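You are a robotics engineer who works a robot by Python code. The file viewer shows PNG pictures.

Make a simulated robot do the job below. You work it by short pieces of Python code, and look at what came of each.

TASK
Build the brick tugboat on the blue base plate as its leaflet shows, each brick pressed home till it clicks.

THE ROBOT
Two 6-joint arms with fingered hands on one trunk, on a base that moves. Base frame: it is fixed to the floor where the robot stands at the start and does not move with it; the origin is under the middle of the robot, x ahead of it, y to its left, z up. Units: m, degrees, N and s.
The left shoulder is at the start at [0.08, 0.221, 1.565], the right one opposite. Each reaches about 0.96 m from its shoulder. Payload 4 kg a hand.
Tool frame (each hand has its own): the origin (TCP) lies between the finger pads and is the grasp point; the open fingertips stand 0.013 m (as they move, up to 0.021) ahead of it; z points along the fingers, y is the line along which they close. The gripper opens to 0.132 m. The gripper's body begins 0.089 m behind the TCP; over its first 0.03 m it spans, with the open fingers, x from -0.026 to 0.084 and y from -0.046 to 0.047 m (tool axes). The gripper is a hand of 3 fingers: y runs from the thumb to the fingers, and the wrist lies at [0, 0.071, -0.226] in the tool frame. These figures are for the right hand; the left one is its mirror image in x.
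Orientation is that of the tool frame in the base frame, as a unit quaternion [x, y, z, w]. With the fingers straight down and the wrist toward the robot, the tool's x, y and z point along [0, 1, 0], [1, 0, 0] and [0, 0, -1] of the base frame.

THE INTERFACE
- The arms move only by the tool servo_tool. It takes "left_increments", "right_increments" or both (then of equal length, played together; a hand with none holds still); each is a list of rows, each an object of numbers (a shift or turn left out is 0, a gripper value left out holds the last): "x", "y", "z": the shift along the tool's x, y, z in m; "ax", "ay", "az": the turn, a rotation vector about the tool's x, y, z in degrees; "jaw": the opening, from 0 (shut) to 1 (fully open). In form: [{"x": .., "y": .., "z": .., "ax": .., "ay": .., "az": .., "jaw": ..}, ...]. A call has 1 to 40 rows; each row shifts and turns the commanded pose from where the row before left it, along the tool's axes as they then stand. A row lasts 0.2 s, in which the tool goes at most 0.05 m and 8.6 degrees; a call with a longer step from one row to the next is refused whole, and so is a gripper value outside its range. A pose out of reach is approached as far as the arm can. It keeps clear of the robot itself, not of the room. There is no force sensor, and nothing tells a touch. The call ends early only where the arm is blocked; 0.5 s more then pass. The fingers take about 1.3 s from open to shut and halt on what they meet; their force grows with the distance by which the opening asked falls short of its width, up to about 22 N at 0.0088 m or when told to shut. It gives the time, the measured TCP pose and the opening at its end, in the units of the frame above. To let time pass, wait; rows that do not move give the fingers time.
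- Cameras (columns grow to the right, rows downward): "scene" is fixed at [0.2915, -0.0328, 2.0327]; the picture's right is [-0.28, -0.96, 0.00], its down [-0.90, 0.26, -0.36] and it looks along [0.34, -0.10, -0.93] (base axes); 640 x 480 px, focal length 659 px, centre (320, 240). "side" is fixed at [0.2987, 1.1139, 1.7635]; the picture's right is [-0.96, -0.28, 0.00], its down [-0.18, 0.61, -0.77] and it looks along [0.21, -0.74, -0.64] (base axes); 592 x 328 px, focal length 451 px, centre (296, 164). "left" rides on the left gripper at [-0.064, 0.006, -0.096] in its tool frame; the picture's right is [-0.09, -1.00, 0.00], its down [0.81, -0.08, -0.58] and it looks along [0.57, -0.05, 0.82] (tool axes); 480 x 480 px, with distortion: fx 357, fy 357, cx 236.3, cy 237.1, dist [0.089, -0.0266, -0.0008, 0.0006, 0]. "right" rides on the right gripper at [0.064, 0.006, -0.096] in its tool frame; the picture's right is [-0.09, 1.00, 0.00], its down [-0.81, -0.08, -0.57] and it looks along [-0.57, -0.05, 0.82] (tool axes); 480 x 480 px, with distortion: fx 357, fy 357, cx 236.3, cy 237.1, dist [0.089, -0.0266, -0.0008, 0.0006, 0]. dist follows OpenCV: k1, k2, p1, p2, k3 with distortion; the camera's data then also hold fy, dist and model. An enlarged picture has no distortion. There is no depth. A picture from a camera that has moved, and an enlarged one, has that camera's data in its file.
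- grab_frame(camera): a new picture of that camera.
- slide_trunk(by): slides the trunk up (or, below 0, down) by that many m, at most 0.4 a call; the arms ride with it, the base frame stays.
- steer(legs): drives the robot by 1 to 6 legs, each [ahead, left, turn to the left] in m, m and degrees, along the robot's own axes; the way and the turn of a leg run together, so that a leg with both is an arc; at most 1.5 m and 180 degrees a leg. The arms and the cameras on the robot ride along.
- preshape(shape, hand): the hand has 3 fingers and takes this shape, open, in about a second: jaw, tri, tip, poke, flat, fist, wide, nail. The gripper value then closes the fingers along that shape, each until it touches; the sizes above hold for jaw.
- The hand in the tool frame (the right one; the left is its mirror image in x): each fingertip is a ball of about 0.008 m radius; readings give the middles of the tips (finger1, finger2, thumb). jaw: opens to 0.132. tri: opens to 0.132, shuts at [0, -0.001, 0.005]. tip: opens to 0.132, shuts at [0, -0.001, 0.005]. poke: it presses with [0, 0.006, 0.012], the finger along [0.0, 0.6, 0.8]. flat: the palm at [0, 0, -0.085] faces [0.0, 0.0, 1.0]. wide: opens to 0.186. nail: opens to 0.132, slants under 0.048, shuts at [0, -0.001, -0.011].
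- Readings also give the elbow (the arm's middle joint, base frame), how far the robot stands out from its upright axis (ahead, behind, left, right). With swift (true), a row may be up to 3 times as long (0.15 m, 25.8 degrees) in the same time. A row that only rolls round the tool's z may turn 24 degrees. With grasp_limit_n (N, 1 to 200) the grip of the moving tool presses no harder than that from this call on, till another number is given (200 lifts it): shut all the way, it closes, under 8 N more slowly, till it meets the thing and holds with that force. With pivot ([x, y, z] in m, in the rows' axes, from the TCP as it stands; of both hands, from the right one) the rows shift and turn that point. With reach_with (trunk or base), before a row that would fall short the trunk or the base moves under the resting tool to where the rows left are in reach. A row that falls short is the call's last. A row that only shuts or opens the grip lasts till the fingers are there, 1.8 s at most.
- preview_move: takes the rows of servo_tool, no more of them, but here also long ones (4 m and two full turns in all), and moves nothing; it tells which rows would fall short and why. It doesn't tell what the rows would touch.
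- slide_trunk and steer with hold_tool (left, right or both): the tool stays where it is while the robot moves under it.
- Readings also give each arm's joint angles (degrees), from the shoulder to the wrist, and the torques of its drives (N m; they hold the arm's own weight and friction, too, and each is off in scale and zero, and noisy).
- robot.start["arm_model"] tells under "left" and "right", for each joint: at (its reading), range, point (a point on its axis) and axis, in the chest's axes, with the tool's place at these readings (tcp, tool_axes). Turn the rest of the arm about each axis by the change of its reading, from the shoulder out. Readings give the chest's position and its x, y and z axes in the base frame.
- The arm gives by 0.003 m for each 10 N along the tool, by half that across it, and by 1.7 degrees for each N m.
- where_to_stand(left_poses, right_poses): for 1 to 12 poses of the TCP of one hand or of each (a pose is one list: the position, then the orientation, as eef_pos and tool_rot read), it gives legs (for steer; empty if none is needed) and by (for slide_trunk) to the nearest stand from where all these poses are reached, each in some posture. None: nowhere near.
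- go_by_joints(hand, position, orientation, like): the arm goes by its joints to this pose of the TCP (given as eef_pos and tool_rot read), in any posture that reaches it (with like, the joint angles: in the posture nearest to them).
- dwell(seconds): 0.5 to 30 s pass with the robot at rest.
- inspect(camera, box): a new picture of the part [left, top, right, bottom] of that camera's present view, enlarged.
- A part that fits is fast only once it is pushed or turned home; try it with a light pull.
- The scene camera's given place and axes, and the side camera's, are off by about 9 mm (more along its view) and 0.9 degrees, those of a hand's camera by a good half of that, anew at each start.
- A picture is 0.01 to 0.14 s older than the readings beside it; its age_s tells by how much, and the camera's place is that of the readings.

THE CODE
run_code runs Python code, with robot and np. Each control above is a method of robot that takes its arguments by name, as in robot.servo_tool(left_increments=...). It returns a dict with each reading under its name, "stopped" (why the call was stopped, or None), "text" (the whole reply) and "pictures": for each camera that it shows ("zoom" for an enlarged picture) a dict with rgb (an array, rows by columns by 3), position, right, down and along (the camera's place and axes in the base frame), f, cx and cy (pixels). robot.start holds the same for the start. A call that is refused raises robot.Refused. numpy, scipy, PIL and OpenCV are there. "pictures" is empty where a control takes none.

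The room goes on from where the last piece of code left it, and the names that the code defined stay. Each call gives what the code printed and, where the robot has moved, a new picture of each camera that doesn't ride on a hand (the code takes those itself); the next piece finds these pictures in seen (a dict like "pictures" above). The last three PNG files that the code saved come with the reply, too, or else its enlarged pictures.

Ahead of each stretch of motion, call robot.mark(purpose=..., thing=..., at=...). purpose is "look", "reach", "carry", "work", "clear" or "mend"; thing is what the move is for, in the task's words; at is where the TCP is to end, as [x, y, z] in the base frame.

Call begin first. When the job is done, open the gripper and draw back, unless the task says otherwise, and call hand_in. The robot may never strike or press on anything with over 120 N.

Request:
begin()

```text
The code runs in /workdir/runs/start0.
t: 0.0
left_eef_pos: [0.4412, 0.5916, 0.9604]
left_tool_rot: [0.707, 0.707, 0.0, 0.0]
left_gripper_width: 0.1317
left_shape: jaw
left_fingertips: [[-0.0118, 0.0741, 0.0048], [0.0119, 0.0733, 0.0053], [0.0005, -0.0746, 0.0039]]
left_joint angles: [40.9, 32.7, 0.0, 49.9, -27.0, -112.5, -44.6]
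left_joint torques: [1.6, 20.73, -0.74, 6.71, -0.08, -0.15, 0.04]
left_elbow: [0.2575, 0.3744, 1.2726]
right_eef_pos: [0.4192, -0.6512, 0.9604]
right_tool_rot: [0.707, 0.707, -0.001, -0.001]
right_gripper_width: 0.132
right_shape: jaw
right_fingertips: [[0.0129, 0.0748, 0.005], [-0.0113, 0.0744, 0.0048], [0.0001, -0.0743, 0.0037]]
right_joint angles: [46.6, 39.3, 0.0, 38.0, -28.9, -105.1, -47.3]
right_joint torques: [0.84, 21.51, 0.86, 6.18, -0.45, -0.32, 0.12]
right_elbow: [0.2615, -0.4174, 1.3003]
trunk travel left (down, up): [-0.817, 0.023]
robot x, y, heading: [0.0002, 0.0003, 0.1]
stands out: [0.58, 0.29, 0.648, 0.706]
chest position: [0.0039, 0.0, 1.5649]
chest axes: [[1.0, 0.0, -0.0026], [0.0, 1.0, 0.0002], [0.0026, -0.0002, 1.0]]
at 0 s; pictures: scene, side
```

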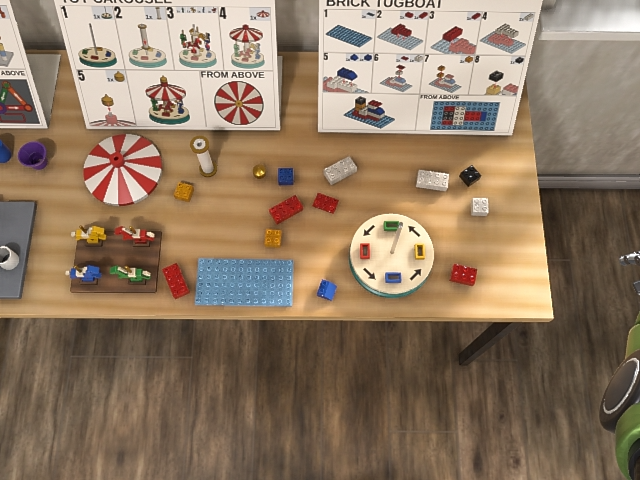

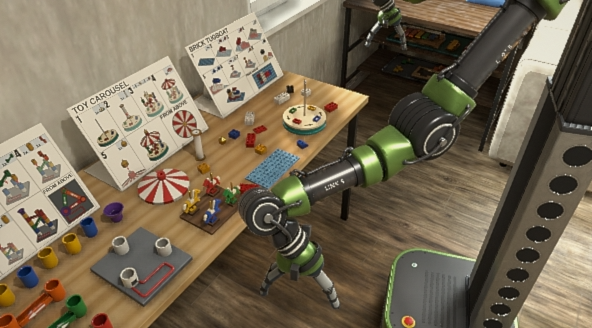

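```python
from PIL import Image
import numpy as np, json
print(robot.start.keys())
print({k:(v if k!='rgb' else v.shape) for k,v in robot.start['pictures']['scene'].items()})
print(json.dumps(robot.start['arm_model'],default=lambda o:o.tolist()))
r=robot.inspect(camera='scene',box=[315,0,545,140])
z=r['pictures']['zoom']; print({k:(v if k!='rgb' else v.shape) for k,v in z.items()})
Image.fromarray(z['rgb']).save('leaf.png')
```

```text
dict_keys(['stopped', 'text', 't', 'left_eef_pos', 'left_tool_rot', 'left_gripper_width', 'left_shape', 'left_fingertips', 'left_joint angles', 'left_joint torques', 'left_elbow', 'right_eef_pos', 'right_tool_rot', 'right_gripper_width', 'right_shape', 'right_fingertips', 'right_joint angles', 'right_joint torques', 'right_elbow', 'trunk travel left (down, up)', 'robot x, y, heading', 'stands out', 'chest position', 'chest axes', 'pictures', 'arm_model'])
{'position': array([ 0.2915, -0.0328,  2.0327]), 'right': array([-0.28, -0.96,  0.  ]), 'down': array([-0.8966,  0.2616, -0.3573]), 'along': array([ 0.343, -0.1  , -0.934]), 'f': 659.4, 'cx': 320.0, 'cy': 240.0, 'age_s': 0.028, 'rgb': (480, 640, 3)}
{"left": {"at": [40.86, 32.67, 0.0, 49.94, -26.99, -112.49, -44.57], "range": [[-107.0, 107.0], [-66.0, 124.0], [0.0, 0.0], [2.0, 147.0], [-164.0, 164.0], [-115.0, 115.0], [-172.0, 172.0]], "point": [[0.0756, 0.2212, 0.1039], [0.0759, 0.2212, 0.0003], [0.1221, 0.2609, -0.0943], [0.2539, 0.3744, -0.2945], [0.3325, 0.4422, -0.346], [0.507, 0.5931, -0.3755], [0.4622, 0.593, -0.4293]], "axis": [[-0.0026, 0.0002, 1.0], [0.6542, -0.7564, 0.0019], [0.0, 0.0, 0.0], [0.6542, -0.7564, 0.0019], [-0.7504, -0.6487, 0.1268], [0.5399, -0.7123, -0.4485], [0.6394, 0.0005, 0.7689]], "slides": [false, false, false, false, false, false, false], "tcp": [0.4373, 0.593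, -0.6014], "tool_axes": [[-0.0005, 1.0, -0.0002], [1.0, 0.0005, 0.0044], [0.0044, -0.0002, -1.0]]}, "right": {"at": [46.61, 39.31, 0.0, 37.98, -28.88, -105.14, -47.26], "range": [[-107.0, 107.0], [-66.0, 124.0], [0.0, 0.0], [2.0, 147.0], [-164.0, 164.0], [-115.0, 115.0], [-172.0, 172.0]], "point": [[0.0756, -0.2205, 0.104], [0.0759, -0.2205, 0.0004], [0.1251, -0.2723, -0.0865], [0.26, -0.4145, -0.2652], [0.3277, -0.4861, -0.3261], [0.4837, -0.6509, -0.3769], [0.4389, -0.6509, -0.4307]], "axis": [[0.0026, -0.0002, -1.0], [-0.7267, -0.6869, -0.0018], [0.0, 0.0, 0.0], [-0.7267, -0.6869, -0.0018], [0.6707, -0.709, -0.2181], [-0.5646, -0.6786, 0.4698], [-0.6396, -0.0001, -0.7687]], "slides": [false, false, false, false, false, false, false], "tcp": [0.4139, -0.651, -0.6028], "tool_axes": [[0.0, 1.0, -0.0001], [1.0, 0.0, 0.0042], [0.0042, -0.0001, -1.0]]}}
{'position': array([ 0.2915, -0.0328,  2.0327]), 'right': array([-0.28, -0.96,  0.  ]), 'down': array([-0.8966,  0.2616, -0.3573]), 'along': array([ 0.343, -0.1  , -0.934]), 'f': 1834.8, 'cx': 13.9, 'cy': 667.8, 'age_s': 0.028, 'rgb': (480, 640, 3)}
at 0 s; pictures: leaf.png
```

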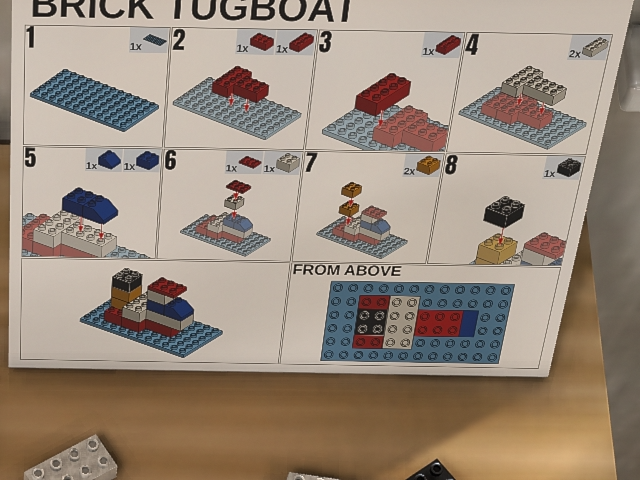

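```python
def zoom(cam,box,name=None):
    r=robot.inspect(camera=cam,box=box)
    z=r['pictures']['zoom']
    if name: Image.fromarray(z['rgb']).save(name)
    return z
z1=zoom('scene',[320,5,426,57],'a.png')
z2=zoom('scene',[424,5,530,60],'b.png')
z3=zoom('scene',[318,50,424,100],'c.png')
print(z1['rgb'].shape,z1['f'])
```

```text
(480, 640, 3) 3981.3
at 0 s; pictures: a.png, b.png, c.png
```

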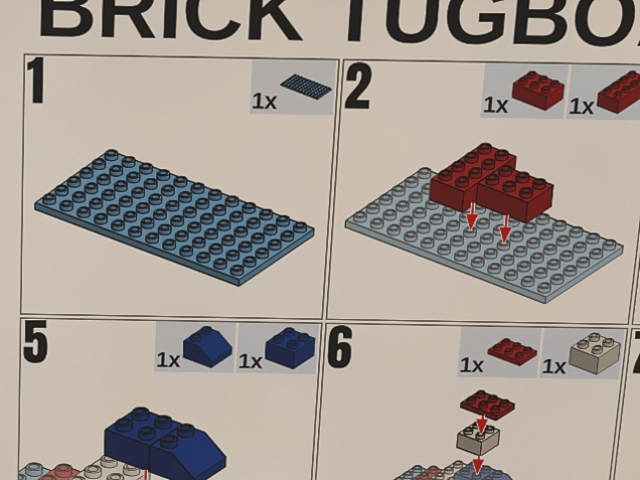

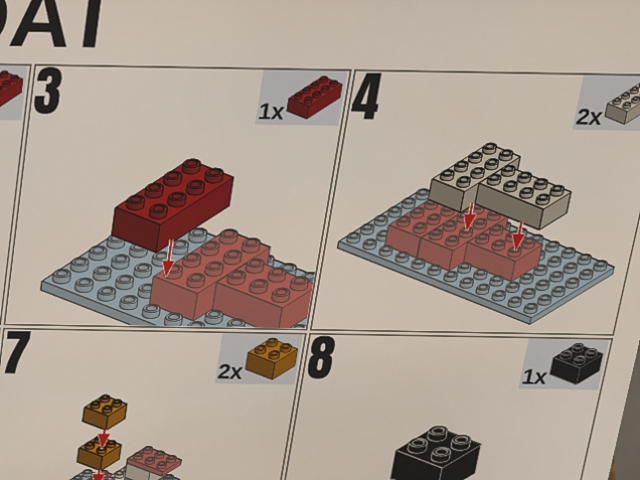

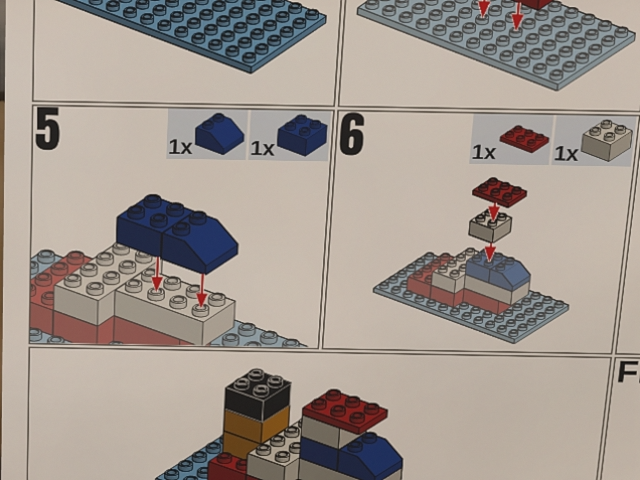

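```python
z1=zoom('scene',[420,52,526,102],'a.png')
z2=zoom('scene',[330,90,410,135],'b.png')
z3=zoom('scene',[420,92,510,137],'c.png')
```

```text
at 0 s; pictures: a.png, b.png, c.png
```

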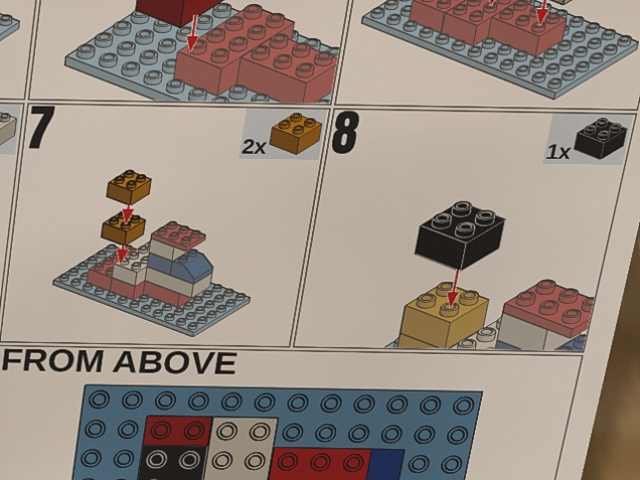

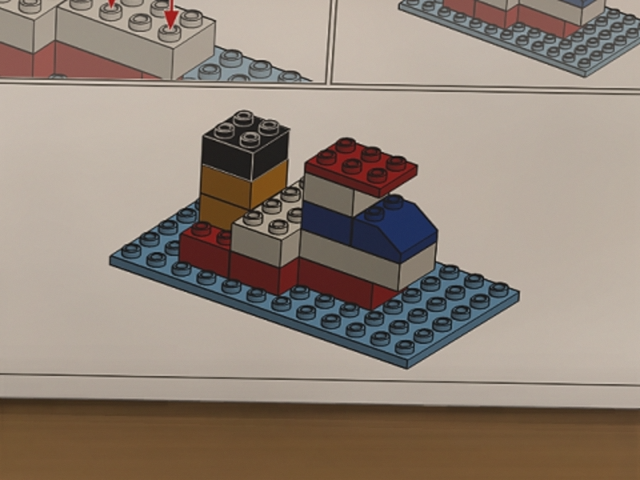

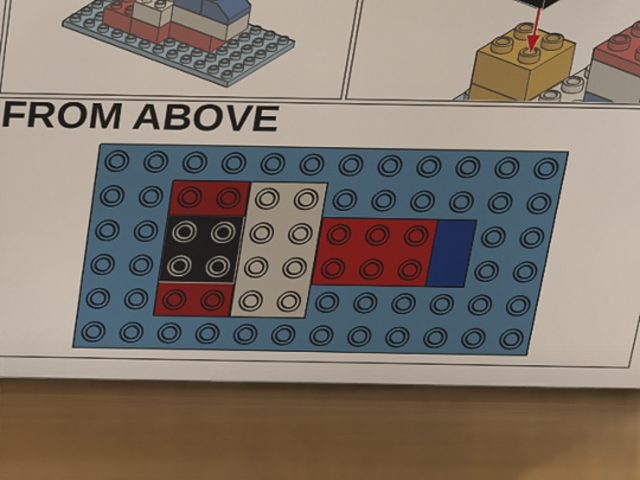

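```python
z1=zoom('scene',[240,145,373,245],'a.png')
z2=zoom('scene',[400,150,506,230],'b.png')
z3=zoom('scene',[150,215,350,325],'c.png')
```

```text
at 0 s; pictures: a.png, b.png, c.png
```

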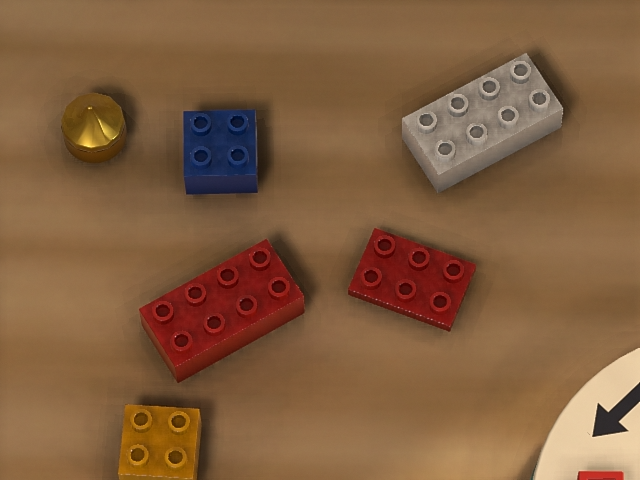

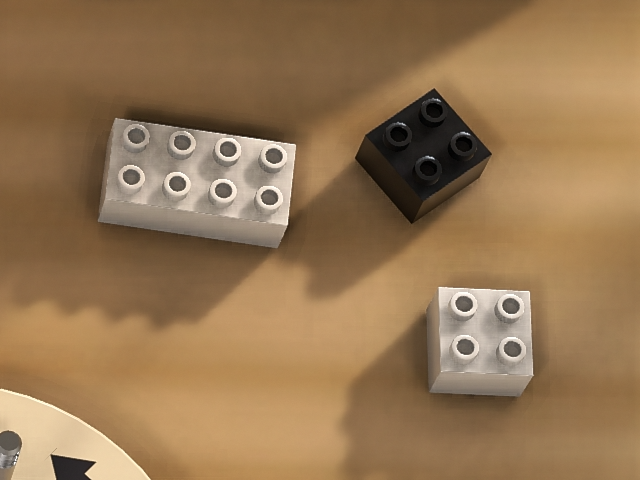

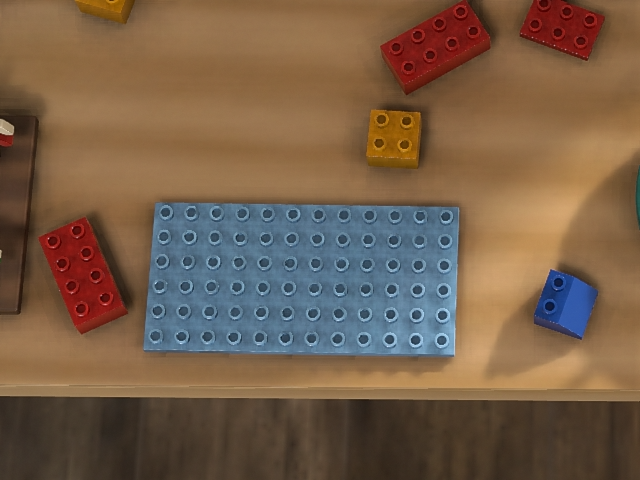

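```python
zp=zoom('scene',[190,242,297,322],'a.png')
zs=zoom('side',[215,115,315,195],'b.png')
zs2=zoom('side',[260,70,360,150],'c.png')
for z in (zp,zs,zs2): print({k:(v if k!='rgb' else v.shape) for k,v in z.items()})
```

```text
{'position': array([ 0.2915, -0.0328,  2.0327]), 'right': array([-0.28, -0.96,  0.  ]), 'down': array([-0.8966,  0.2616, -0.3573]), 'along': array([ 0.343, -0.1  , -0.934]), 'f': 3944.0, 'cx': 777.6, 'cy': -11.2, 'age_s': 0.028, 'rgb': (480, 640, 3)}
{'position': array([0.2987, 1.1139, 1.7635]), 'right': array([-0.9605, -0.2781,  0.    ]), 'down': array([-0.1771,  0.6116, -0.7711]), 'along': array([ 0.2145, -0.7407, -0.6367]), 'f': 1847.4, 'cx': 423.1, 'cy': 200.9, 'age_s': 0.026, 'rgb': (328, 592, 3)}
{'position': array([0.2987, 1.1139, 1.7635]), 'right': array([-0.9605, -0.2781,  0.    ]), 'down': array([-0.1771,  0.6116, -0.7711]), 'along': array([ 0.2145, -0.7407, -0.6367]), 'f': 1847.4, 'cx': 238.6, 'cy': 385.4, 'age_s': 0.026, 'rgb': (328, 592, 3)}
at 0 s; pictures: a.png, b.png, c.png
```

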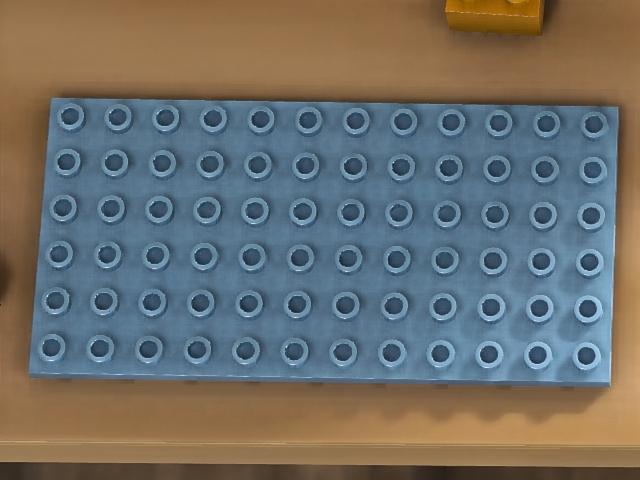

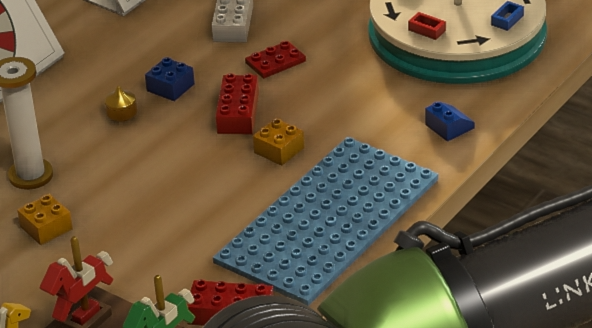

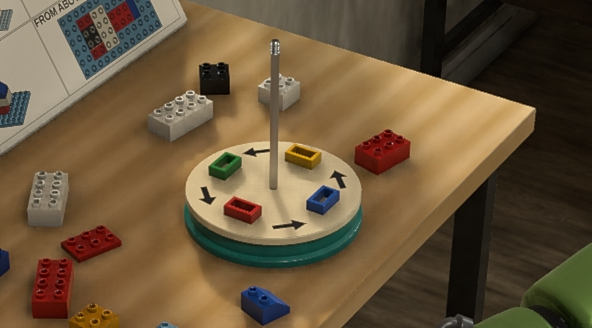

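```python
import cv2
from scipy.optimize import least_squares
from scipy.spatial.transform import Rotation as Rot
def ray(c,u,v):
    if 'dist' in c and c.get('dist') is not None:
        K=np.array([[c['f'],0,c['cx']],[0,c.get('fy',c['f']),c['cy']],[0,0,1.]])
        x,y=cv2.undistortPoints(np.array([[[u,v]]],float),K,np.array(c['dist'],float))[0,0]
    else:
        x,y=(u-c['cx'])/c['f'],(v-c['cy'])/c['f']
    d=np.array(c['along'])+x*np.array(c['right'])+y*np.array(c['down'])
    return np.array(c['position']),d/np.linalg.norm(d)
def hit(c,u,v,z):
    o,d=ray(c,u,v); return o+d*(z-o[2])/d[2]
def proj(c,P):
    P=np.atleast_2d(P)-np.array(c['position'])
    Z=P@np.array(c['along']); x=P@np.array(c['right'])/Z; y=P@np.array(c['down'])/Z
    if 'dist' in c and c.get('dist') is not None:
        k1,k2,p1,p2,k3=c['dist']; r2=x*x+y*y; s=1+k1*r2+k2*r2**2+k3*r2**3
        x,y=x*s+2*p1*x*y+p2*(r2+2*x*x), y*s+p1*(r2+2*y*y)+2*p2*x*y
    return np.stack([c['cx']+c['f']*x,c['cy']+c.get('fy',c['f'])*y],1)
def tri(*obs):
    A=np.zeros((3,3));b=np.zeros(3)
    rs=[ray(*o) for o in obs]
    for o,d in rs:
        M=np.eye(3)-np.outer(d,d);A+=M;b+=M@o
    p=np.linalg.solve(A,b)
    return p,[np.linalg.norm(np.cross(p-o,d)) for o,d in rs]
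np.set_printoptions(precision=4,suppress=True,linewidth=160)
for a,b in [((51,98),(213,260)),((618,107),(349,137)),((611,382),(438,175))]:
    print(tri((zp,*a),(zs,*b)))
for z in (0.74,0.76,0.78):
    P=[hit(zp,u,v,z) for u,v in [(70,116),(594,124),(586,355),(51,347)]]
    print(z,np.array(P),[np.linalg.norm(P[i]-P[(i+1)%4])/n for i,n in enumerate((11,5,11,5))])
```

```text
(array([0.7804, 0.079 , 0.7722]), [np.float64(0.004526569661511767), np.float64(0.004526569661511728)])
(array([ 0.7231, -0.104 ,  0.775 ]), [np.float64(0.004123322171803655), np.float64(0.0041233221718034885)])
(array([ 0.6331, -0.0763,  0.773 ]), [np.float64(0.0031258664188199897), np.float64(0.00312586641881968)])
0.74 [[ 0.7896  0.0775  0.74  ]
 [ 0.7359 -0.0961  0.74  ]
 [ 0.6569 -0.0717  0.74  ]
 [ 0.7104  0.1018  0.74  ]] [np.float64(0.01651960575837884), np.float64(0.0165481087162583), np.float64(0.016500999953044992), np.float64(0.016572598991937654)]
0.76 [[ 0.7819  0.0758  0.76  ]
 [ 0.729  -0.0951  0.76  ]
 [ 0.6512 -0.0711  0.76  ]
 [ 0.7039  0.0997  0.76  ]] [np.float64(0.016264022780760227), np.float64(0.016292084755304328), np.float64(0.01624570483502774), np.float64(0.016316196129836036)]
0.78 [[ 0.7742  0.0741  0.78  ]
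 [ 0.7222 -0.0942  0.78  ]
 [ 0.6456 -0.0705  0.78  ]
 [ 0.6974  0.0976  0.78  ]] [np.float64(0.016008439803141615), np.float64(0.016036060794350403), np.float64(0.015990409717010493), np.float64(0.016059793267734417)]
at 0 s; pictures: none, as the robot has not moved
```

```python
cent={'redA':(176,280),'redB':(286,208),'red23':(463,274),'whiteA':(340,170),'whiteB':(432,180),'blue':(286,176),'slope':(326,289),'white22':(480,206),'plate23':(326,203),'orA':(273,237),'orB':(184,190),'black':(470,175)}
Z0={}
tiles=[]
for k,(u,v) in cent.items():
    z=robot.inspect(camera='scene',box=[u-53,v-40,u+53,v+40])['pictures']['zoom']; Z0[k]=z
    im=np.ascontiguousarray(z['rgb'][120:360,200:440]).copy()
    cv2.putText(im,k,(2,14),0,0.5,(255,255,255),1)
    tiles.append(im)
M=np.vstack([np.hstack(tiles[i*4:i*4+4]) for i in range(3)])
Image.fromarray(M).save('a.png')
for k,(u,v) in cent.items(): print(k,hit(robot.start['pictures']['scene'],u,v,0.785))
S0=robot.start['pictures']['scene']; D0=robot.start['pictures']['side']
print('pole top',tri((S0,401,224),(zs2,275,41)))
print('pole bot',tri((S0,392,252),(zs2,274,187)))
print('column top',tri((S0,200,144),(zs,15,69)))
print('table edge',hit(S0,0,316,0.77),hit(S0,552,319,0.77),hit(S0,530,60,0.77))
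print('leaflet bottom',hit(S0,319,132,0.77),hit(S0,512,135,0.77),hit(S0,86,129,0.77),hit(S0,280,130,0.77))
print('horses',[hit(S0,u,v,0.82) for u,v in [(152,236),(152,276)]], 'finial',hit(S0,260,172,0.78))
```

```text
redA [0.7481 0.1311 0.785 ]
redB [ 0.8372 -0.1188  0.785 ]
red23 [ 0.6007 -0.4189  0.785 ]
whiteA [ 0.8898 -0.2513  0.785 ]
whiteB [ 0.8133 -0.4298  0.785 ]
blue [ 0.9081 -0.1381  0.785 ]
slope [ 0.6472 -0.1488  0.785 ]
white22 [ 0.7293 -0.5049  0.785 ]
plate23 [ 0.825  -0.2013  0.785 ]
orA [ 0.7827 -0.0766  0.785 ]
orB [0.9364 0.0747 0.785 ]
black [ 0.8019 -0.5106  0.785 ]
pole top (array([ 0.674 , -0.2934,  0.9574]), [np.float64(0.001345761757591008), np.float64(0.0013457617575911985)])
pole bot (array([ 0.6751, -0.2943,  0.8034]), [np.float64(0.003292768544615745), np.float64(0.003292768544615596)])
column top (array([0.9711, 0.0144, 0.8809]), [np.float64(0.004632935008320483), np.float64(0.0046329350083207654)])
table edge [0.7778 0.48   0.77  ] [ 0.4687 -0.5582  0.77  ] [ 1.0441 -0.7531  0.77  ]
leaflet bottom [ 0.9986 -0.2367  0.77  ] [ 0.8735 -0.6391  0.77  ] [1.1488 0.2513 0.77  ] [ 1.0273 -0.1561  0.77  ]
horses [array([0.8378, 0.1533, 0.82  ]), array([0.7562, 0.1693, 0.82  ])] finial [ 0.9351 -0.0881  0.78  ]
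at 0 s; pictures: a.png
```

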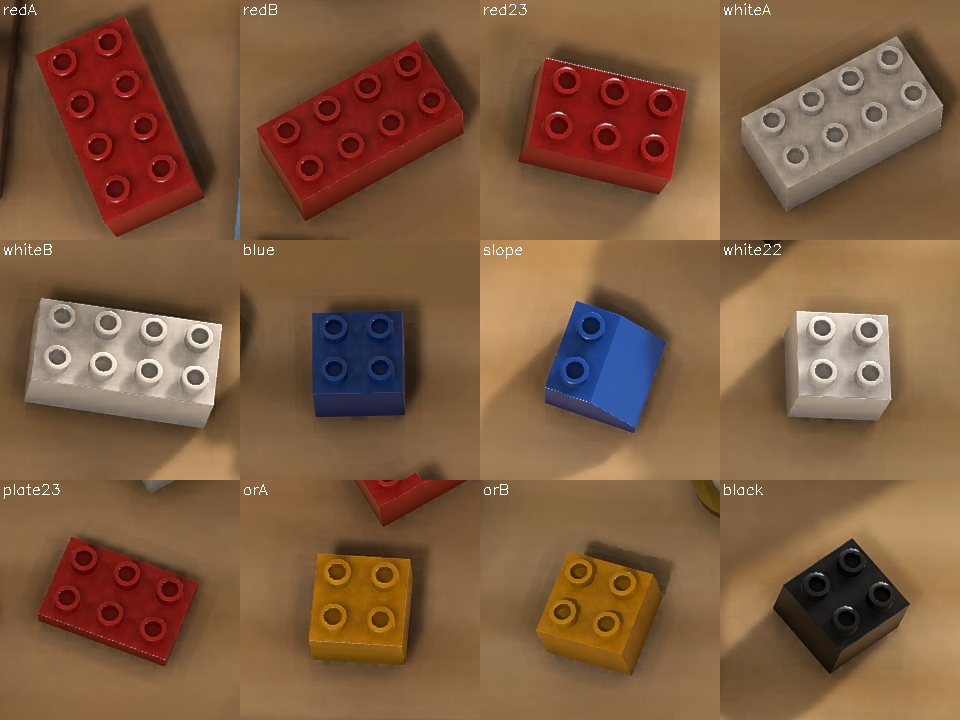

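```python
studs={'redA':[(63,62),(109,41),(116,189),(162,168)],
'redB':[(286,131),(408,65),(310,167),(432,100)],
'red23':[(567,80),(662,102),(558,125),(654,148)],
'whiteA':[(771,121),(889,58),(795,156),(914,93)],
'whiteB':[(62,316),(200,336),(57,357),(195,377)],
'blue':[(333,327),(380,326),(333,369),(380,368)],
'slope':[(591,326),(575,371)],
'white22':[(821,328),(869,330),(823,371),(870,373)],
'plate23':[(84,558),(170,589),(66,597),(153,628)],
'orA':[(337,572),(385,574),(333,617),(380,619)],
'orB':[(579,572),(622,583),(565,612),(607,624)],
'black':[(817,584),(852,559),(846,619),(880,595)]}
B0={}
for i,(k,pts) in enumerate(studs.items()):
    ox,oy=(i%4)*240,(i//4)*240
    zt=0.771+ (0.0237 if k!='plate23' else 0.011)
    P=np.array([hit(Z0[k],u-ox+200,v-oy+120,zt) for u,v in pts])
    if len(P)==4:
        a=(P[1]-P[0]+P[3]-P[2])/2; b=(P[2]-P[0]+P[3]-P[1])/2
        if k=='redA': a,b=b,a
        c=P.mean(0)
    else:
        b=P[1]-P[0]; a=np.array([-b[1],b[0],0]); c=P.mean(0)+a/np.linalg.norm(a)*0.008
    yaw=np.degrees(np.arctan2(a[1],a[0]))
    B0[k]=(c,yaw)
    print(k,c,round(yaw,1),round(np.degrees(np.arctan2(b[1],b[0])),1),np.linalg.norm(a).round(4),np.linalg.norm(b).round(4))
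AM=robot.start['arm_model']
def fk(side,q):
    m=AM[side]; T=np.eye(4); T[:3,:3]=np.array(m['tool_axes']).T; T[:3,3]=m['tcp']
    for i in range(6,-1,-1):
        ax=np.array(m['axis'][i],float)
        if np.linalg.norm(ax)<0.5: continue
        R=Rot.from_rotvec(ax/np.linalg.norm(ax)*np.radians(q[i]-m['at'][i])).as_matrix(); p=np.array(m['point'][i])
        A=np.eye(4);A[:3,:3]=R;A[:3,3]=p-R@p; T=A@T
    return T
def Rdown(yaw):
    # yaw = heading of tool y (thumb->fingers), fingers straight down
    c,s=np.cos(np.radians(yaw)),np.sin(np.radians(yaw))
    return np.array([[-s,c,0],[c,s,0],[0,0,-1.]])
def ik(side,p,R,q0):
    idx=[0,1,3,4,5,6]; m=AM[side]
    lo=np.array([m['range'][i][0] for i in idx]);hi=np.array([m['range'][i][1] for i in idx])
    def f(x):
        q=np.zeros(7);q[idx]=x;T=fk(side,q)
        return np.r_[(T[:3,3]-p)*1000,Rot.from_matrix(T[:3,:3]@R.T).as_rotvec()*300]
    s=least_squares(f,np.clip(np.array(q0)[idx],lo+.1,hi-.1),bounds=(lo,hi),max_nfev=60)
    q=np.zeros(7);q[idx]=s.x
    return q,np.linalg.norm(s.fun)
print(Rdown(0))
print(robot.start['text'])
```

```text
redA [0.7471 0.1318 0.7947] -170.7 -79.8 0.0483 0.0162
redB [ 0.8347 -0.1183  0.7947] -75.2 -163.7 0.0481 0.0157
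red23 [ 0.5994 -0.4199  0.7947] -120.4 149.4 0.0317 0.0162
whiteA [ 0.8898 -0.2519  0.7947] -75.7 -164.7 0.0484 0.0161
whiteB [ 0.8134 -0.4313  0.7947] -115.5 154.0 0.0481 0.0161
blue [ 0.9084 -0.1374  0.7947] -104.9 164.8 0.0164 0.0163
slope [ 0.6451 -0.1502  0.7947] -125.2 144.8 0.0162 0.0162
white22 [ 0.7287 -0.5044  0.7947] -108.9 160.6 0.0162 0.0161
plate23 [ 0.829  -0.2018  0.782 ] -127.7 141.3 0.0321 0.016
orA [ 0.7806 -0.0763  0.7947] -108.8 159.9 0.016 0.0162
orB [0.9329 0.076  0.7947] -122.5 149.7 0.0156 0.0159
black [ 0.801  -0.5113  0.7947] -69.7 -163.7 0.016 0.0164
[[-0.  1.  0.]
 [ 1.  0.  0.]
 [ 0.  0. -1.]]
t: 0.0
left_eef_pos: [0.4412, 0.5916, 0.9604]
left_tool_rot: [0.707, 0.707, 0.0, 0.0]
left_gripper_width: 0.1317
left_shape: jaw
left_fingertips: [[-0.0118, 0.0741, 0.0048], [0.0119, 0.0733, 0.0053], [0.0005, -0.0746, 0.0039]]
left_joint angles: [40.9, 32.7, 0.0, 49.9, -27.0, -112.5, -44.6]
left_joint torques: [1.6, 20.73, -0.74, 6.71, -0.08, -0.15, 0.04]
left_elbow: [0.2575, 0.3744, 1.2726]
right_eef_pos: [0.4192, -0.6512, 0.9604]
right_tool_rot: [0.707, 0.707, -0.001, -0.001]
right_gripper_width: 0.132
right_shape: jaw
right_fingertips: [[0.0129, 0.0748, 0.005], [-0.0113, 0.0744, 0.0048], [0.0001, -0.0743, 0.0037]]
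right_joint angles: [46.6, 39.3, 0.0, 38.0, -28.9, -105.1, -47.3]
right_joint torques: [0.84, 21.51, 0.86, 6.18, -0.45, -0.32, 0.12]
right_elbow: [0.2615, -0.4174, 1.3003]
trunk travel left (down, up): [-0.817, 0.023]
robot x, y, heading: [0.0002, 0.0003, 0.1]
stands out: [0.58, 0.29, 0.648, 0.706]
chest position: [0.0039, 0.0, 1.5649]
chest axes: [[1.0, 0.0, -0.0026], [0.0, 1.0, 0.0002], [0.0026, -0.0002, 1.0]]
at 0 s; pictures: none, as the robot has not moved
```

```python
def chestT(bx,by,h,cz):
    T=np.eye(4);T[:3,:3]=Rot.from_euler('z',h,degrees=True).as_matrix();T[:3,3]=[bx+0.004,by,cz];return T
tasks={'redA':((0.747,0.132),9),'redB_len':((0.835,-0.118),-75),'redB_w':((0.835,-0.118),15),'red23':((0.599,-0.42),-30),'whiteA_len':((0.89,-0.252),-76),'whiteA':((0.89,-0.252),14),'whiteB':((0.813,-0.431),-25.5),'blue':((0.908,-0.137),-15),'slope':((0.645,-0.15),-35),'white22':((0.729,-0.504),-19),'plate23':((0.829,-0.202),-38),'orA':((0.781,-0.076),-19),'orB':((0.933,0.076),-31),'black':((0.801,-0.511),18),'place':((0.71,0.0),-17),'placeU':((0.71,0.0),73),'placeU2':((0.71,0.0),-107)}
q0=np.array(robot.start['right_joint angles'])
def scan(st,flip,qs,z=0.79):
    C=chestT(*st);Ci=np.linalg.inv(C)
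    for k,(xy,yaw) in tasks.items():
        p=(Ci@np.array([*xy,z,1]))[:3];R=Ci[:3,:3]@Rdown(yaw+flip)
        q,e=ik('right',p,R,qs)
        print('  ',k.ljust(11),np.round(q[[0,1,3,4,5,6]]),round(e,1))
for st in [(0.25,-0.02,-17,1.35),(0.3,-0.05,-17,1.4)]:
    print(st);scan(st,0,q0)
st=(0.2,-0.02,-17,1.35)
print(st,'flip');scan(st,180,[0,40,0,60,0,-40,170])
```

```text
(0.25, -0.02, -17, 1.35)
   redA        [ -53.   58.   12.   17. -103.   25.] 30.5
   redB_len    [-23.  37.  50.  40. -93.  81.] 0.0
   redB_w      [ -30.   57.   12.   -1. -108.   -2.] 14.6
   red23       [  10.   53.    2.    2. -110.    3.] 126.8
   whiteA_len  [-11.  57.  12.  37. -85.  61.] 7.2
   whiteA      [ -19.   58.   12.   -8. -105.  -12.] 41.2
   whiteB      [   2.   57.   12.    5. -108.    7.] 7.4
   blue        [ -25.   59.   12.   15. -101.   22.] 58.5
   slope       [ -28.    6.   90.   32. -115.   57.] 56.9
   white22     [  10.   49.   24.   -6. -115.   -9.] 24.4
   plate23     [ -18.   45.   35.   26. -111.   41.] 0.0
   orA         [ -32.   42.   40.   23. -115.   38.] 7.3
   orB         [-39.  60.  12.  31. -86.  47.] 108.3
   black       [   4.   57.   12.  -24. -100.  -37.] 8.4
   place       [ -42.   33.   54.   29. -115.   49.] 21.8
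   placeU      [ -51.   34.   51.  -27. -115.  -45.] 25.9
   placeU2     [-41.  13.  87.  31. -74. 129.] 0.0
(0.3, -0.05, -17, 1.4)
   redA        [-57.  54.  12.  20. -97.  28.] 34.8
   redB_len    [-27.  29.  55.  40. -88.  82.] 0.0
   redB_w      [ -34.   52.   12.    2. -104.    2.] 6.3
   red23       [   9.   -6.   92.    3. -115.    5.] 84.9
   whiteA_len  [-13.  42.  32.  38. -89.  67.] 0.0
   whiteA      [ -21.   53.   12.   -6. -102.   -9.] 26.2
   whiteB      [   1.   40.   35.    6. -115.    9.] 0.2
   blue        [-28.  54.  12.  17. -98.  23.] 45.7
   slope       [ -31.    2.   91.   33. -115.   59.] 17.2
   white22     [  10.   36.   39.   -6. -115.   -9.] 34.4
   plate23     [ -21.   34.   45.   27. -110.   44.] 0.0
   orA         [ -36.   33.   49.   25. -113.   41.] 0.0
   orB         [-43.  56.  12.  32. -82.  48.] 101.7
   black       [   3.   40.   35.  -25. -107.  -39.] 0.0
   place       [ -46.   25.   60.   30. -113.   52.] 0.0
   placeU      [ -57.   29.   53.  -23. -115.  -37.] 10.3
   placeU2     [-47.   8.  85.  29. -65. 131.] 0.0
(0.2, -0.02, -17, 1.35) flip
   redA        [-46.  57.   2.  21. -19. 172.] 120.0
   redB_len    [-36.  59.   7. 138.  74. 109.] 0.0
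   redB_w      [-28.  31.  60.   6. -51. 172.] 12.6
   red23       [ 13.  -6. 108.   8. -62. 172.] 51.9
   whiteA_len  [-23.  57.  12. 137.  67.  99.] 18.9
   whiteA      [-16.  41.  43.  14. -45. 158.] 0.0
   whiteB      [  4.  29.  62.   9. -50. 172.] 65.6
   blue        [-21.  59.   2.  20. -18. 172.] 105.5
   slope       [ -6. -13. 104.  23. -44. 172.] 217.3
   white22     [ 10.  19.  78.   6. -58. 171.] 0.0
   plate23     [-12.  53.   2.  32. -13. 172.] 182.1
   orA         [-22.  22.  64.  19. -43. 172.] 185.2
   orB         [-46.  59.  12. 136.  48.  84.] 88.4
   black       [ 11.  36.  51.  32. -61. 125.] 0.0
   place       [-28.  12.  77.  22. -42. 172.] 216.3
   placeU      [-38.  21.  76.  32. -72. 125.] 0.0
   placeU2     [-49.  41.  43. 153. 113. 135.] 0.0
at 0 s; pictures: none, as the robot has not moved
```

```python
# closed-form IK (shoulder yaw, pitch, elbow, spherical wrist), elbow-up, both wrist branches
def setup(side):
    m=AM[side];P=np.array(m['point']);A=np.array(m['axis'],float)
    T0=fk(side,m['at']);W=P[5];Wl=T0[:3,:3].T@(W-T0[:3,3])
    return dict(P=P,A=A,Wl=Wl,L1=np.linalg.norm(P[3]-P[1]),L2=np.linalg.norm(W-P[3]))
G={s:setup(s) for s in('left','right')}
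print(G['right']['Wl'],G['right']['L1'],G['right']['L2'])
def wristpos(side,q):
    T=fk(side,q);return T[:3,3]+T[:3,:3]@G[side]['Wl']
for q in ([0,0,0,0,0,0,0],[0,90,0,0,0,0,0],[0,0,0,90,0,0,0],[0,0,0,90,0,-45,0],[0,0,0,90,0,-45,180]):
    T=fk('right',q);print(q,wristpos('right',q),T[:3,3],T[:3,2],T[:3,1])
def ik_free(side,p,R,q0):
    idx=[0,1,3,4,5,6]
    def f(x):
        q=np.zeros(7);q[idx]=x;T=fk(side,q)
        return np.r_[(T[:3,3]-p)*1000,Rot.from_matrix(T[:3,:3]@R.T).as_rotvec()*300]
    s=least_squares(f,np.array(q0,float)[idx],max_nfev=40,method='lm' if False else 'trf')
    q=np.zeros(7);q[idx]=s.x
    return q,np.linalg.norm(s.fun)
for dz in (-0.55,-0.45):
  for r in (0.4,0.5,0.6,0.68,0.74):
    q=np.array([0,20,0,70,0,-100,0.]);out=[]
    for psi in (0,30,60,90,120,150,165,180):
        qq,e=ik_free('right',np.array([0.076+r,-0.2205,dz]),Rdown(psi),q if psi==0 else [0,20,0,70,-30,-70,-psi])
        out.append('%d:%s'%(psi,np.round(qq[[3,4,5,6]]).astype(int) if e<1 else 'x'))
    print(dz,r,' '.join(out))
```

```text
[ 0.0001  0.0707 -0.2256] 0.37692462111143654 0.3440981546012708
[0, 0, 0, 0, 0, 0, 0] [ 0.0777 -0.2206 -0.7166] [ 0.1691 -0.2207 -0.9347] [ 0.6448 -0.0001 -0.7644] [0.7644 0.0001 0.6448]
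[0, 90, 0, 0, 0, 0, 0] [ 0.7929 -0.2205  0.0022] [ 1.0109 -0.2206  0.0936] [0.7644 0.0001 0.6448] [-0.6448  0.0002  0.7644]
[0, 0, 0, 90, 0, 0, 0] [ 0.4569 -0.2205 -0.4116] [ 0.6749 -0.2206 -0.3202] [0.7644 0.0001 0.6448] [-0.6448  0.0002  0.7644]
[0, 0, 0, 90, 0, -45, 0] [ 0.4569 -0.2205 -0.4116] [ 0.6757 -0.2206 -0.5012] [ 0.9964 -0.0001 -0.0845] [0.0845 0.0002 0.9964]
[0, 0, 0, 90, 0, -45, 180] [ 0.4568 -0.2205 -0.4116] [ 0.5475 -0.2205 -0.63  ] [ 0.0897 -0.0003 -0.996 ] [-0.996   0.0001 -0.0897]
-0.55 0.4 0:[  87    0 -141    0] 30:[  89  -24 -136  -38] 60:[  94  -38 -124  -68] 90:[ 100  -41 -107  -92] 120:[ 106  -37  -89 -115] 150:[ 111  -23  -72 -143] 165:[ 112  -13  -67 -161] 180:[ 112    0  -65 -180]
-0.55 0.5 0:[  61    0 -132    0] 30:[  64  -21 -128  -34] 60:[  71  -36 -117  -64] 90:[  79  -41 -102  -90] 120:[  88  -37  -85 -115] 150:[  94  -23  -70 -144] 165:[  95  -12  -65 -161] 180:[  96    0  -63 -180]
-0.55 0.6 0:x 30:x 60:[  25  -32 -100  -54] 90:[ 48 -40 -92 -83] 120:[  62  -37  -77 -110] 150:[  70  -24  -63 -142] 165:[  73  -13  -59 -160] 180:[  73    0  -57 -180]
-0.55 0.68 0:x 30:x 60:x 90:x 120:x 150:[  40  -27  -51 -136] 165:[  44  -15  -47 -157] 180:[  46    0  -46 -180]
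-0.55 0.74 0:x 30:x 60:x 90:x 120:x 150:x 165:x 180:x
-0.45 0.4 0:[ 100    0 -157    0] 30:[ 101  -34 -150  -51] 60:[ 106  -47 -136  -82] 90:[ 112  -46 -119 -104] 120:[ 119  -38 -102 -125] 150:[ 123  -22  -88 -150] 165:[ 125  -12  -84 -165] 180:[ 125    0  -82 -180]
-0.45 0.5 0:[  76    0 -148    0] 30:[  78  -28 -143  -44] 60:[  84  -42 -130  -76] 90:[  92  -44 -114 -101] 120:[ 100  -37  -98 -124] 150:[ 106  -21  -85 -150] 165:[ 107  -11  -81 -165] 180:[ 108    0  -79 -180]
-0.45 0.6 0:[  34    0 -129    0] 30:[  40  -21 -127  -35] 60:[  53  -37 -119  -67] 90:[  65  -41 -105  -94] 120:[  76  -36  -90 -120] 150:[  84  -21  -77 -148] 165:[  86  -11  -74 -164] 180:[  86    0  -72 -180]
-0.45 0.68 0:x 30:x 60:x 90:[ 19 -40 -87 -80] 120:[  48  -36  -79 -113] 150:[  60  -22  -68 -145] 165:[  63  -12  -64 -162] 180:[  64    0  -63 -180]
-0.45 0.74 0:x 30:x 60:x 90:x 120:x 150:[  26  -26  -53 -137] 165:[  33  -14  -51 -158] 180:[  35    0  -50 -180]
at 0 s; pictures: none, as the robot has not moved
```

```python
def frames(side,q):
    m=AM[side];T=np.eye(4);Ps=[];As=[]
    for i in range(7):
        p=np.array(m['point'][i]);ax=np.array(m['axis'][i],float)
        Ps.append(T[:3,:3]@p+T[:3,3]);As.append(T[:3,:3]@ax)
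        if np.linalg.norm(ax)<.5: continue
        R=Rot.from_rotvec(ax/np.linalg.norm(ax)*np.radians(q[i]-m['at'][i])).as_matrix()
        A=np.eye(4);A[:3,:3]=R;A[:3,3]=p-R@p;T=T@A
    return np.array(Ps),np.array(As)
P0,A0=frames('right',[0]*7);print(P0,A0);R00=fk('right',[0]*7)[:3,:3]
def rz(a):c,s=np.cos(a),np.sin(a);return np.array([[c,-s,0],[s,c,0],[0,0,1]])
def ry(a):c,s=np.cos(a),np.sin(a);return np.array([[c,0,s],[0,1,0],[-s,0,c]])
SH=P0[1];e0=P0[3]-SH;w0=P0[5]-P0[3];L1=np.hypot(e0[0],e0[2]);L2=np.hypot(w0[0],w0[2])
a1=np.arctan2(e0[0],-e0[2]);a2=np.arctan2(w0[0],-w0[2]);WL=G['right']['Wl']
def aik(st,p,R):
    # right arm; st=(bx,by,heading,chest z); returns q(6), shoulder, elbow, wrist in the base frame
    Rc=rz(np.radians(st[2]));c=np.array([st[0]+0.004,st[1],st[3]])
    W=p+R@WL;w=Rc.T@(W-c)-SH
    az=np.arctan2(w[1],w[0]);r=np.hypot(w[0],w[1]);d=np.hypot(r,w[2])
    ce=(d*d-L1*L1-L2*L2)/(2*L1*L2)
    if abs(ce)>1: return None
    be=np.arccos(ce);th=np.arctan2(r,-w[2])-np.arctan2(L2*np.sin(be),L1+L2*np.cos(be))
    q2=th-a1;q4=be-(a2-a1)
    Rf=rz(az)@ry(-(q2+q4));M=Rf.T@Rc.T@R@R00.T   # = rz(s5*q5) ry(-q6) rz(s7*q7)
    b=np.arccos(np.clip(M[2,2],-1,1));al=np.arctan2(M[1,2],M[0,2]);ga=np.arctan2(M[2,1],-M[2,0])
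    q=np.degrees([-az,q2,q4,al*np.sign(A0[4,2]),-b,ga*np.sign(A0[6,2])])
    S=c+Rc@SH;E=S+Rc@rz(az)@np.array([L1*np.sin(th),0,-L1*np.cos(th)])
    return q,S,E,W
print(aik((0,0,0,1.5649),np.array([0.4192,-0.6512,0.9604]),Rdown(0)))
```

```text
[[ 0.0756 -0.2205  0.104 ]
 [ 0.0759 -0.2205  0.0004]
 [ 0.0762 -0.2205 -0.1121]
 [ 0.1148 -0.2205 -0.3745]
 [ 0.0771 -0.2206 -0.4841]
 [ 0.0777 -0.2205 -0.7166]
 [ 0.0779 -0.2206 -0.7866]] [[ 0.0026 -0.0002 -1.    ]
 [-0.     -1.      0.0002]
 [ 0.      0.      0.    ]
 [-0.     -1.      0.0002]
 [ 0.0026 -0.0002 -1.    ]
 [-0.     -1.      0.0002]
 [ 0.0026 -0.0002 -1.    ]]
(array([  46.4013,   40.1045,   36.0957,  -28.8212, -104.4562,  -46.5703]), array([ 0.0799, -0.2205,  1.5653]), array([ 0.267 , -0.4169,  1.3036]), array([ 0.4899, -0.6511,  1.186 ]))
at 0 s; pictures: none, as the robot has not moved
```

```python
def segd(a,b,c,d):
    t=np.linspace(0,1,13)[:,None];X=a+t*(b-a);v=d-c
    s=np.clip(((X-c)@v)/(v@v),0,1)[:,None]
    return np.linalg.norm(X-(c+s*v),axis=1).min()
OBS={'pole':(np.array([0.675,-0.294,0.77]),np.array([0.675,-0.294,0.957]),0.006),
     'column':(np.array([0.971,0.014,0.77]),np.array([0.971,0.014,0.875]),0.02)}
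def clearance(S,E,W,p,R):
    caps=[(S,E,0.065),(E,W,0.048),(W,p+R@np.array([0,0.02,-0.17]),0.048),(p+R@np.array([0,0,-0.17]),p+R@np.array([0,0,-0.11]),0.05),
          (p+R@np.array([0.064,0.006,-0.11]),p+R@np.array([0.064,0.006,-0.135]),0.025),(p+R@np.array([0,0,-0.1]),p+R@np.array([0,0,-0.02]),0.04)]
    m=E[2]-0.07-0.77
    for a,b,r in caps:
        for c,d,ro in OBS.values(): m=min(m,segd(a,b,c,d)-r-ro)
    return m
def margin(st,p,psi):
    R=Rdown(psi);s=aik(st,np.array(p),R)
    if s is None: return -99,None,None
    q,S,E,W=s
    m=min(107-abs(q[0]),124-q[1],q[1]+66,(q[2]-22),140-q[2],115-abs(q[4]),(172+q[5]) if q[5]<0 else -50)
    cl=clearance(S,E,W,np.array(p),R)
    return min(m,cl*400),q,cl
picks={'redA':[189.3],'redB':[104.8],'red23':[149.5],'whiteA':[104.3],'whiteB':[154.3],'blue':[75,165],'slope':[144.8],'white22':[71,161],'plate23':[142],'orA':[71,161],'orB':[59,149],'black':[108]}
def evalst(st,keys,verbose=False):
    res={}
    for k in keys:
        if k=='place':
            res[k]=min(margin(st,[0.71,0,z],163)[0] for z in(0.79,0.92));b=(0,163)
        else:
            c=B0[k][0];b=max((min(margin(st,[c[0],c[1],z],ps)[0] for z in(0.785,0.87)),ps) for ps in picks[k]);res[k]=b[0]
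        if verbose:
            c=[0.71,0] if k=='place' else B0[k][0]
            print(k.ljust(8),b[1],round(res[k],1),margin(st,[c[0],c[1],0.785],b[1])[1:])
    return res
import itertools,time
t0=time.time();allk=list(picks)+['place'];tab={}
for bx in np.arange(0.12,0.37,0.04):
    for by in np.arange(-0.2,0.09,0.04):
        for cz in (1.2,1.28,1.36,1.44):
            tab[(round(bx,2),round(by,2),cz)]=evalst((bx,by,0,cz),allk)
print(time.time()-t0)
def best(keys,freez=False):
    if not freez: L=sorted(((min(v[k] for k in keys),s) for s,v in tab.items()),reverse=True)
    else:
        L=sorted(((min(max(min(tab[(s[0],s[1],cz)][k],tab[(s[0],s[1],cz)]['place']) for cz in (1.2,1.28,1.36,1.44)) for k in keys),s[:2]) for s in tab if s[2]==1.2),reverse=True)
    return [(round(a,1),tuple(map(float,b))) for a,b in L[:5]]
print(best(allk));print(best(allk,True))
k1=[k for k in allk if k not in('orA','orB','black')];print(best(k1));print(best(k1,True));print(best(['orA','orB','black','place']))
```

```text
5.8968000411987305
[(np.float64(-5.7), (0.36, -0.12, 1.36)), (np.float64(-7.2), (0.24, -0.04, 1.28)), (np.float64(-8.1), (0.24, -0.04, 1.2)), (np.float64(-8.4), (0.28, -0.08, 1.28)), (np.float64(-10.8), (0.24, -0.08, 1.2))]
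[(np.float64(2.2), (0.32, -0.12)), (np.float64(1.0), (0.36, -0.12)), (np.float64(-0.4), (0.24, -0.08)), (np.float64(-0.5), (0.36, -0.16)), (np.float64(-1.5), (0.28, -0.08))]
[(np.float64(10.8), (0.28, -0.12, 1.44)), (np.float64(8.1), (0.32, -0.12, 1.44)), (np.float64(5.2), (0.2, -0.12, 1.36)), (np.float64(4.2), (0.24, -0.12, 1.36)), (np.float64(3.8), (0.2, -0.08, 1.36))]
[(np.float64(11.2), (0.2, -0.12)), (np.float64(10.8), (0.28, -0.12)), (np.float64(9.8), (0.28, -0.16)), (np.float64(8.1), (0.32, -0.12)), (np.float64(7.7), (0.16, -0.12))]
[(np.float64(2.2), (0.36, 0.08, 1.44)), (np.float64(2.2), (0.36, 0.08, 1.36)), (np.float64(2.2), (0.36, 0.04, 1.44)), (np.float64(2.2), (0.36, 0.04, 1.36)), (np.float64(2.2), (0.36, 0.0, 1.44))]
at 0 s; pictures: none, as the robot has not moved
```

```python
for st in [(0.28,-0.12,0,1.44),(0.24,-0.13,0,1.39),(0.2,-0.12,0,1.36)]:
    print(st);evalst(st,allk,True)
zb=zoom('side',[260,110,592,328],'a.png')
zh=zoom('side',[130,110,270,230],'b.png')
print(hit(D0,393,255,0.3),hit(D0,393,255,0.2),hit(D0,345,218,0.0),hit(S0,462,362,0.0))
```

```text
(0.28, -0.12, 0, 1.44)
redA     189.3 13.9 (array([ -55.4389,   35.1931,   35.9156,  -38.792 ,  -47.9276, -113.1921]), np.float64(0.18183455856594172))
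redB     104.8 12.0 (array([-32.4685,  29.8247,  45.2572, -37.9037, -89.5712, -67.034 ]), np.float64(0.1210349966763853))
red23    149.5 12.0 (array([  13.7018,  -29.3621,  111.4253,  -15.5182,  -44.2042, -155.7485]), np.float64(0.09080341397028958))
whiteA   104.3 21.1 (array([-17.0525,  28.4896,  47.4907, -40.6861, -81.0869, -78.8037]), np.float64(0.08195015097284562))
whiteB   154.3 10.8 (array([   8.7854,    2.4605,   84.2076,  -14.4795,  -48.6825, -157.2382]), np.float64(0.06209002298114353))
blue     165 28.3 (array([ -24.7498,   26.7561,   50.3385,  -33.032 ,  -49.1699, -124.5219]), np.float64(0.09503611147552019))
slope    144.8 22.2 (array([-45.4495,  -8.3337,  95.6257, -39.989 , -81.9196, -95.4235]), np.float64(0.08795909755498582))
white22  71 13.5 (array([ 13.9055,   3.9322,  82.4766, -39.9605, -90.5424, -83.7918]), np.float64(0.08686072797961071))
plate23  142 25.9 (array([ -23.7821,   11.8262,   72.4832,  -37.8843,  -67.7287, -108.634 ]), np.float64(0.06462955885376635))
orA      161 37.8 (array([ -39.0643,   12.506 ,   71.567 ,  -37.0468,  -65.2906, -111.6781]), np.float64(0.13210079827341398))
orB      149 -99 (None, None)
black    108 36.1 (array([  13.8738,    8.4941,   76.8467,  -36.7215,  -66.3418, -112.4583]), np.float64(0.09027065073313019))
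place    163 25.1 (array([ -51.9679,   12.9949,   70.9026,  -39.298 ,  -71.87  , -102.4086]), np.float64(0.18784146536654245))
(0.24, -0.13, 0, 1.39)
redA     189.3 16.1 (array([ -52.7948,   38.9581,   38.1037,  -34.7375,  -51.1787, -120.5524]), np.float64(0.18183455856594172))
redB     104.8 9.9 (array([-31.1817,  35.7807,  43.7889, -38.2486, -92.3302, -70.7902]), np.float64(0.1210349966763853))
red23    149.5 9.2 (array([   8.7229,  -24.8435,  117.1595,  -16.9009,  -55.4356, -153.2377]), np.float64(0.09080341397028958))
whiteA   104.3 18.4 (array([-16.8371,  34.8653,  45.393 , -40.3508, -84.2028, -81.7674]), np.float64(0.06835634745600888))
whiteB   154.3 11.3 (array([   6.667 ,    7.7005,   86.2407,  -14.6616,  -56.2544, -156.9584]), np.float64(0.058783555523947824))
blue     165 26.9 (array([ -23.9783,   32.8539,   48.8654,  -30.6686,  -52.6997, -128.4946]), np.float64(0.0878258397267898))
slope    144.8 17.8 (array([ -42.0268,   -3.5125,   99.1655,  -39.0703,  -86.1938, -103.4262]), np.float64(0.08795909755498582))
white22  71 6.8 (array([ 11.3917,   8.9446,  84.6609, -40.1553, -97.6701, -86.5025]), np.float64(0.0850339939676062))
plate23  142 22.4 (array([ -22.9698,   17.5121,   73.0084,  -36.3167,  -72.1955, -113.3103]), np.float64(0.05594639618172371))
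orA      161 34.0 (array([ -37.0378,   17.6747,   72.7744,  -34.8867,  -69.2649, -117.5139]), np.float64(0.12912382425970964))
orB      149 -99 (None, None)
black    108 30.4 (array([  11.5137,   13.5087,   78.6202,  -35.8888,  -73.2101, -114.7118]), np.float64(0.0876032573350226))
place    163 22.2 (array([ -49.0126,   17.3857,   73.19  ,  -37.5324,  -75.2704, -109.1459]), np.float64(0.188895540488559))
(0.2, -0.12, 0, 1.36)
redA     189.3 16.6 (array([ -49.2233,   41.5474,   38.6083,  -31.7642,  -51.846 , -126.461 ]), np.float64(0.18183455856594172))
redB     104.8 11.2 (array([-28.4329,  42.1314,  37.5309, -38.802 , -90.7184, -72.9638]), np.float64(0.1210349966763853))
red23    149.5 9.9 (array([   9.5572,  -18.401 ,  117.6249,  -15.1656,  -61.8472, -156.4053]), np.float64(0.09080341397028958))
whiteA   104.3 13.8 (array([-14.8588,  43.055 ,  35.8149, -40.6387, -81.8837, -82.3498]), np.float64(0.07554290842711474))
whiteB   154.3 10.1 (array([   7.3069,   14.1656,   82.7187,  -13.7508,  -58.9513, -158.5451]), np.float64(0.055772972105793094))
blue     165 20.1 (array([ -21.562 ,   39.6229,   42.118 ,  -29.3966,  -51.5213, -131.1314]), np.float64(0.0932906927799917))
slope    144.8 17.2 (array([ -36.9227,    0.3646,   99.965 ,  -37.933 ,  -86.7044, -110.3056]), np.float64(0.08795909755498582))
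white22  71 5.2 (array([ 11.618 ,  15.4815,  80.8921, -40.4343, -99.6358, -88.4872]), np.float64(0.08237832465427862))
plate23  142 23.2 (array([ -20.2648,   23.0038,   69.866 ,  -35.1022,  -72.5245, -117.0529]), np.float64(0.057997219353288075))
orA      161 33.6 (array([ -33.5025,   21.9932,   71.4043,  -33.0555,  -69.7351, -122.4011]), np.float64(0.1358664129995285))
orB      149 -99 (None, None)
black    108 28.9 (array([  11.7176,   20.1928,   74.1014,  -35.4685,  -74.8504, -116.1975]), np.float64(0.08506165106247933))
place    163 22.0 (array([ -44.8931,   20.4989,   73.6468,  -35.9531,  -75.6675, -114.7591]), np.float64(0.18285963329889254))
[ 0.2469 -0.1365  0.3   ] [ 0.2434 -0.222   0.2   ] [ 0.5135 -0.5735  0.    ] [ 0.5289 -0.5579  0.    ]
at 0 s; pictures: a.png, b.png
```

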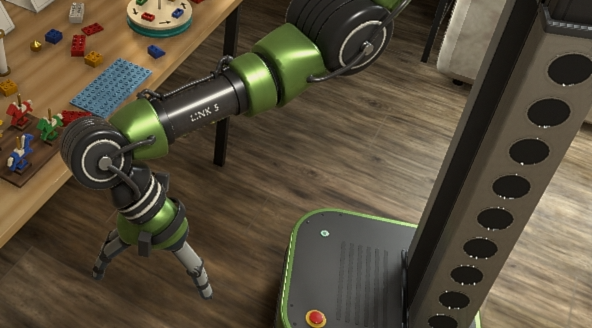

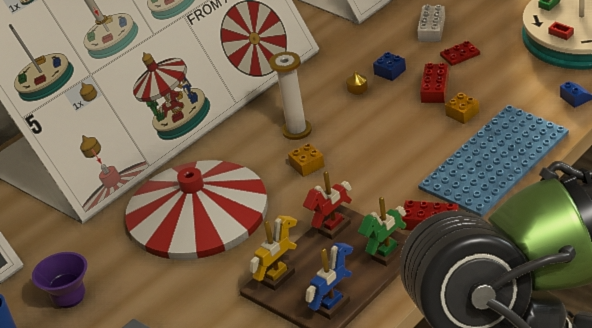

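```python
r=robot.grab_frame(camera='right');c=r['pictures']['right'];print({k:(v if k!='rgb' else v.shape) for k,v in c.items()});print(r.keys())
Image.fromarray(c['rgb']).resize((960,960),Image.LANCZOS).save('a.png')
zz=zoom('side',[330,0,430,60],'b.png')
zq=zoom('scene',[60,210,200,315],'c.png')
print('leaflet from above corner',tri((S0,512,135),(D0,283,73)),tri((S0,319,132),(D0,219,116)))
print('leaflet panel',tri((S0,324,10),(D0,191,56)))
```

```text
{'position': array([ 0.4262, -0.588 ,  1.056 ]), 'right': array([ 0.9957, -0.093 , -0.0009]), 'down': array([-0.0756, -0.8141,  0.5758]), 'along': array([-0.0542, -0.5733, -0.8176]), 'f': 357.0, 'cx': 236.3, 'cy': 237.1, 'fy': 357.0, 'dist': array([ 0.089 , -0.0266, -0.0008,  0.0006,  0.    ]), 'model': 'radial', 'age_s': 0.022, 'rgb': (480, 480, 3)}
dict_keys(['stopped', 'text', 'taken', 'pictures'])
leaflet from above corner (array([ 0.8667, -0.6331,  0.7824]), [np.float64(0.0009027568157830806), np.float64(0.0009027568157832667)]) (array([ 1.0016, -0.2358,  0.7746]), [np.float64(0.004885977657766841), np.float64(0.004885977657766497)])
leaflet panel (array([ 1.1208, -0.2846,  0.998 ]), [np.float64(0.005357893446368554), np.float64(0.005357893446368834)])
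at 0 s; pictures: a.png, b.png, c.png
```

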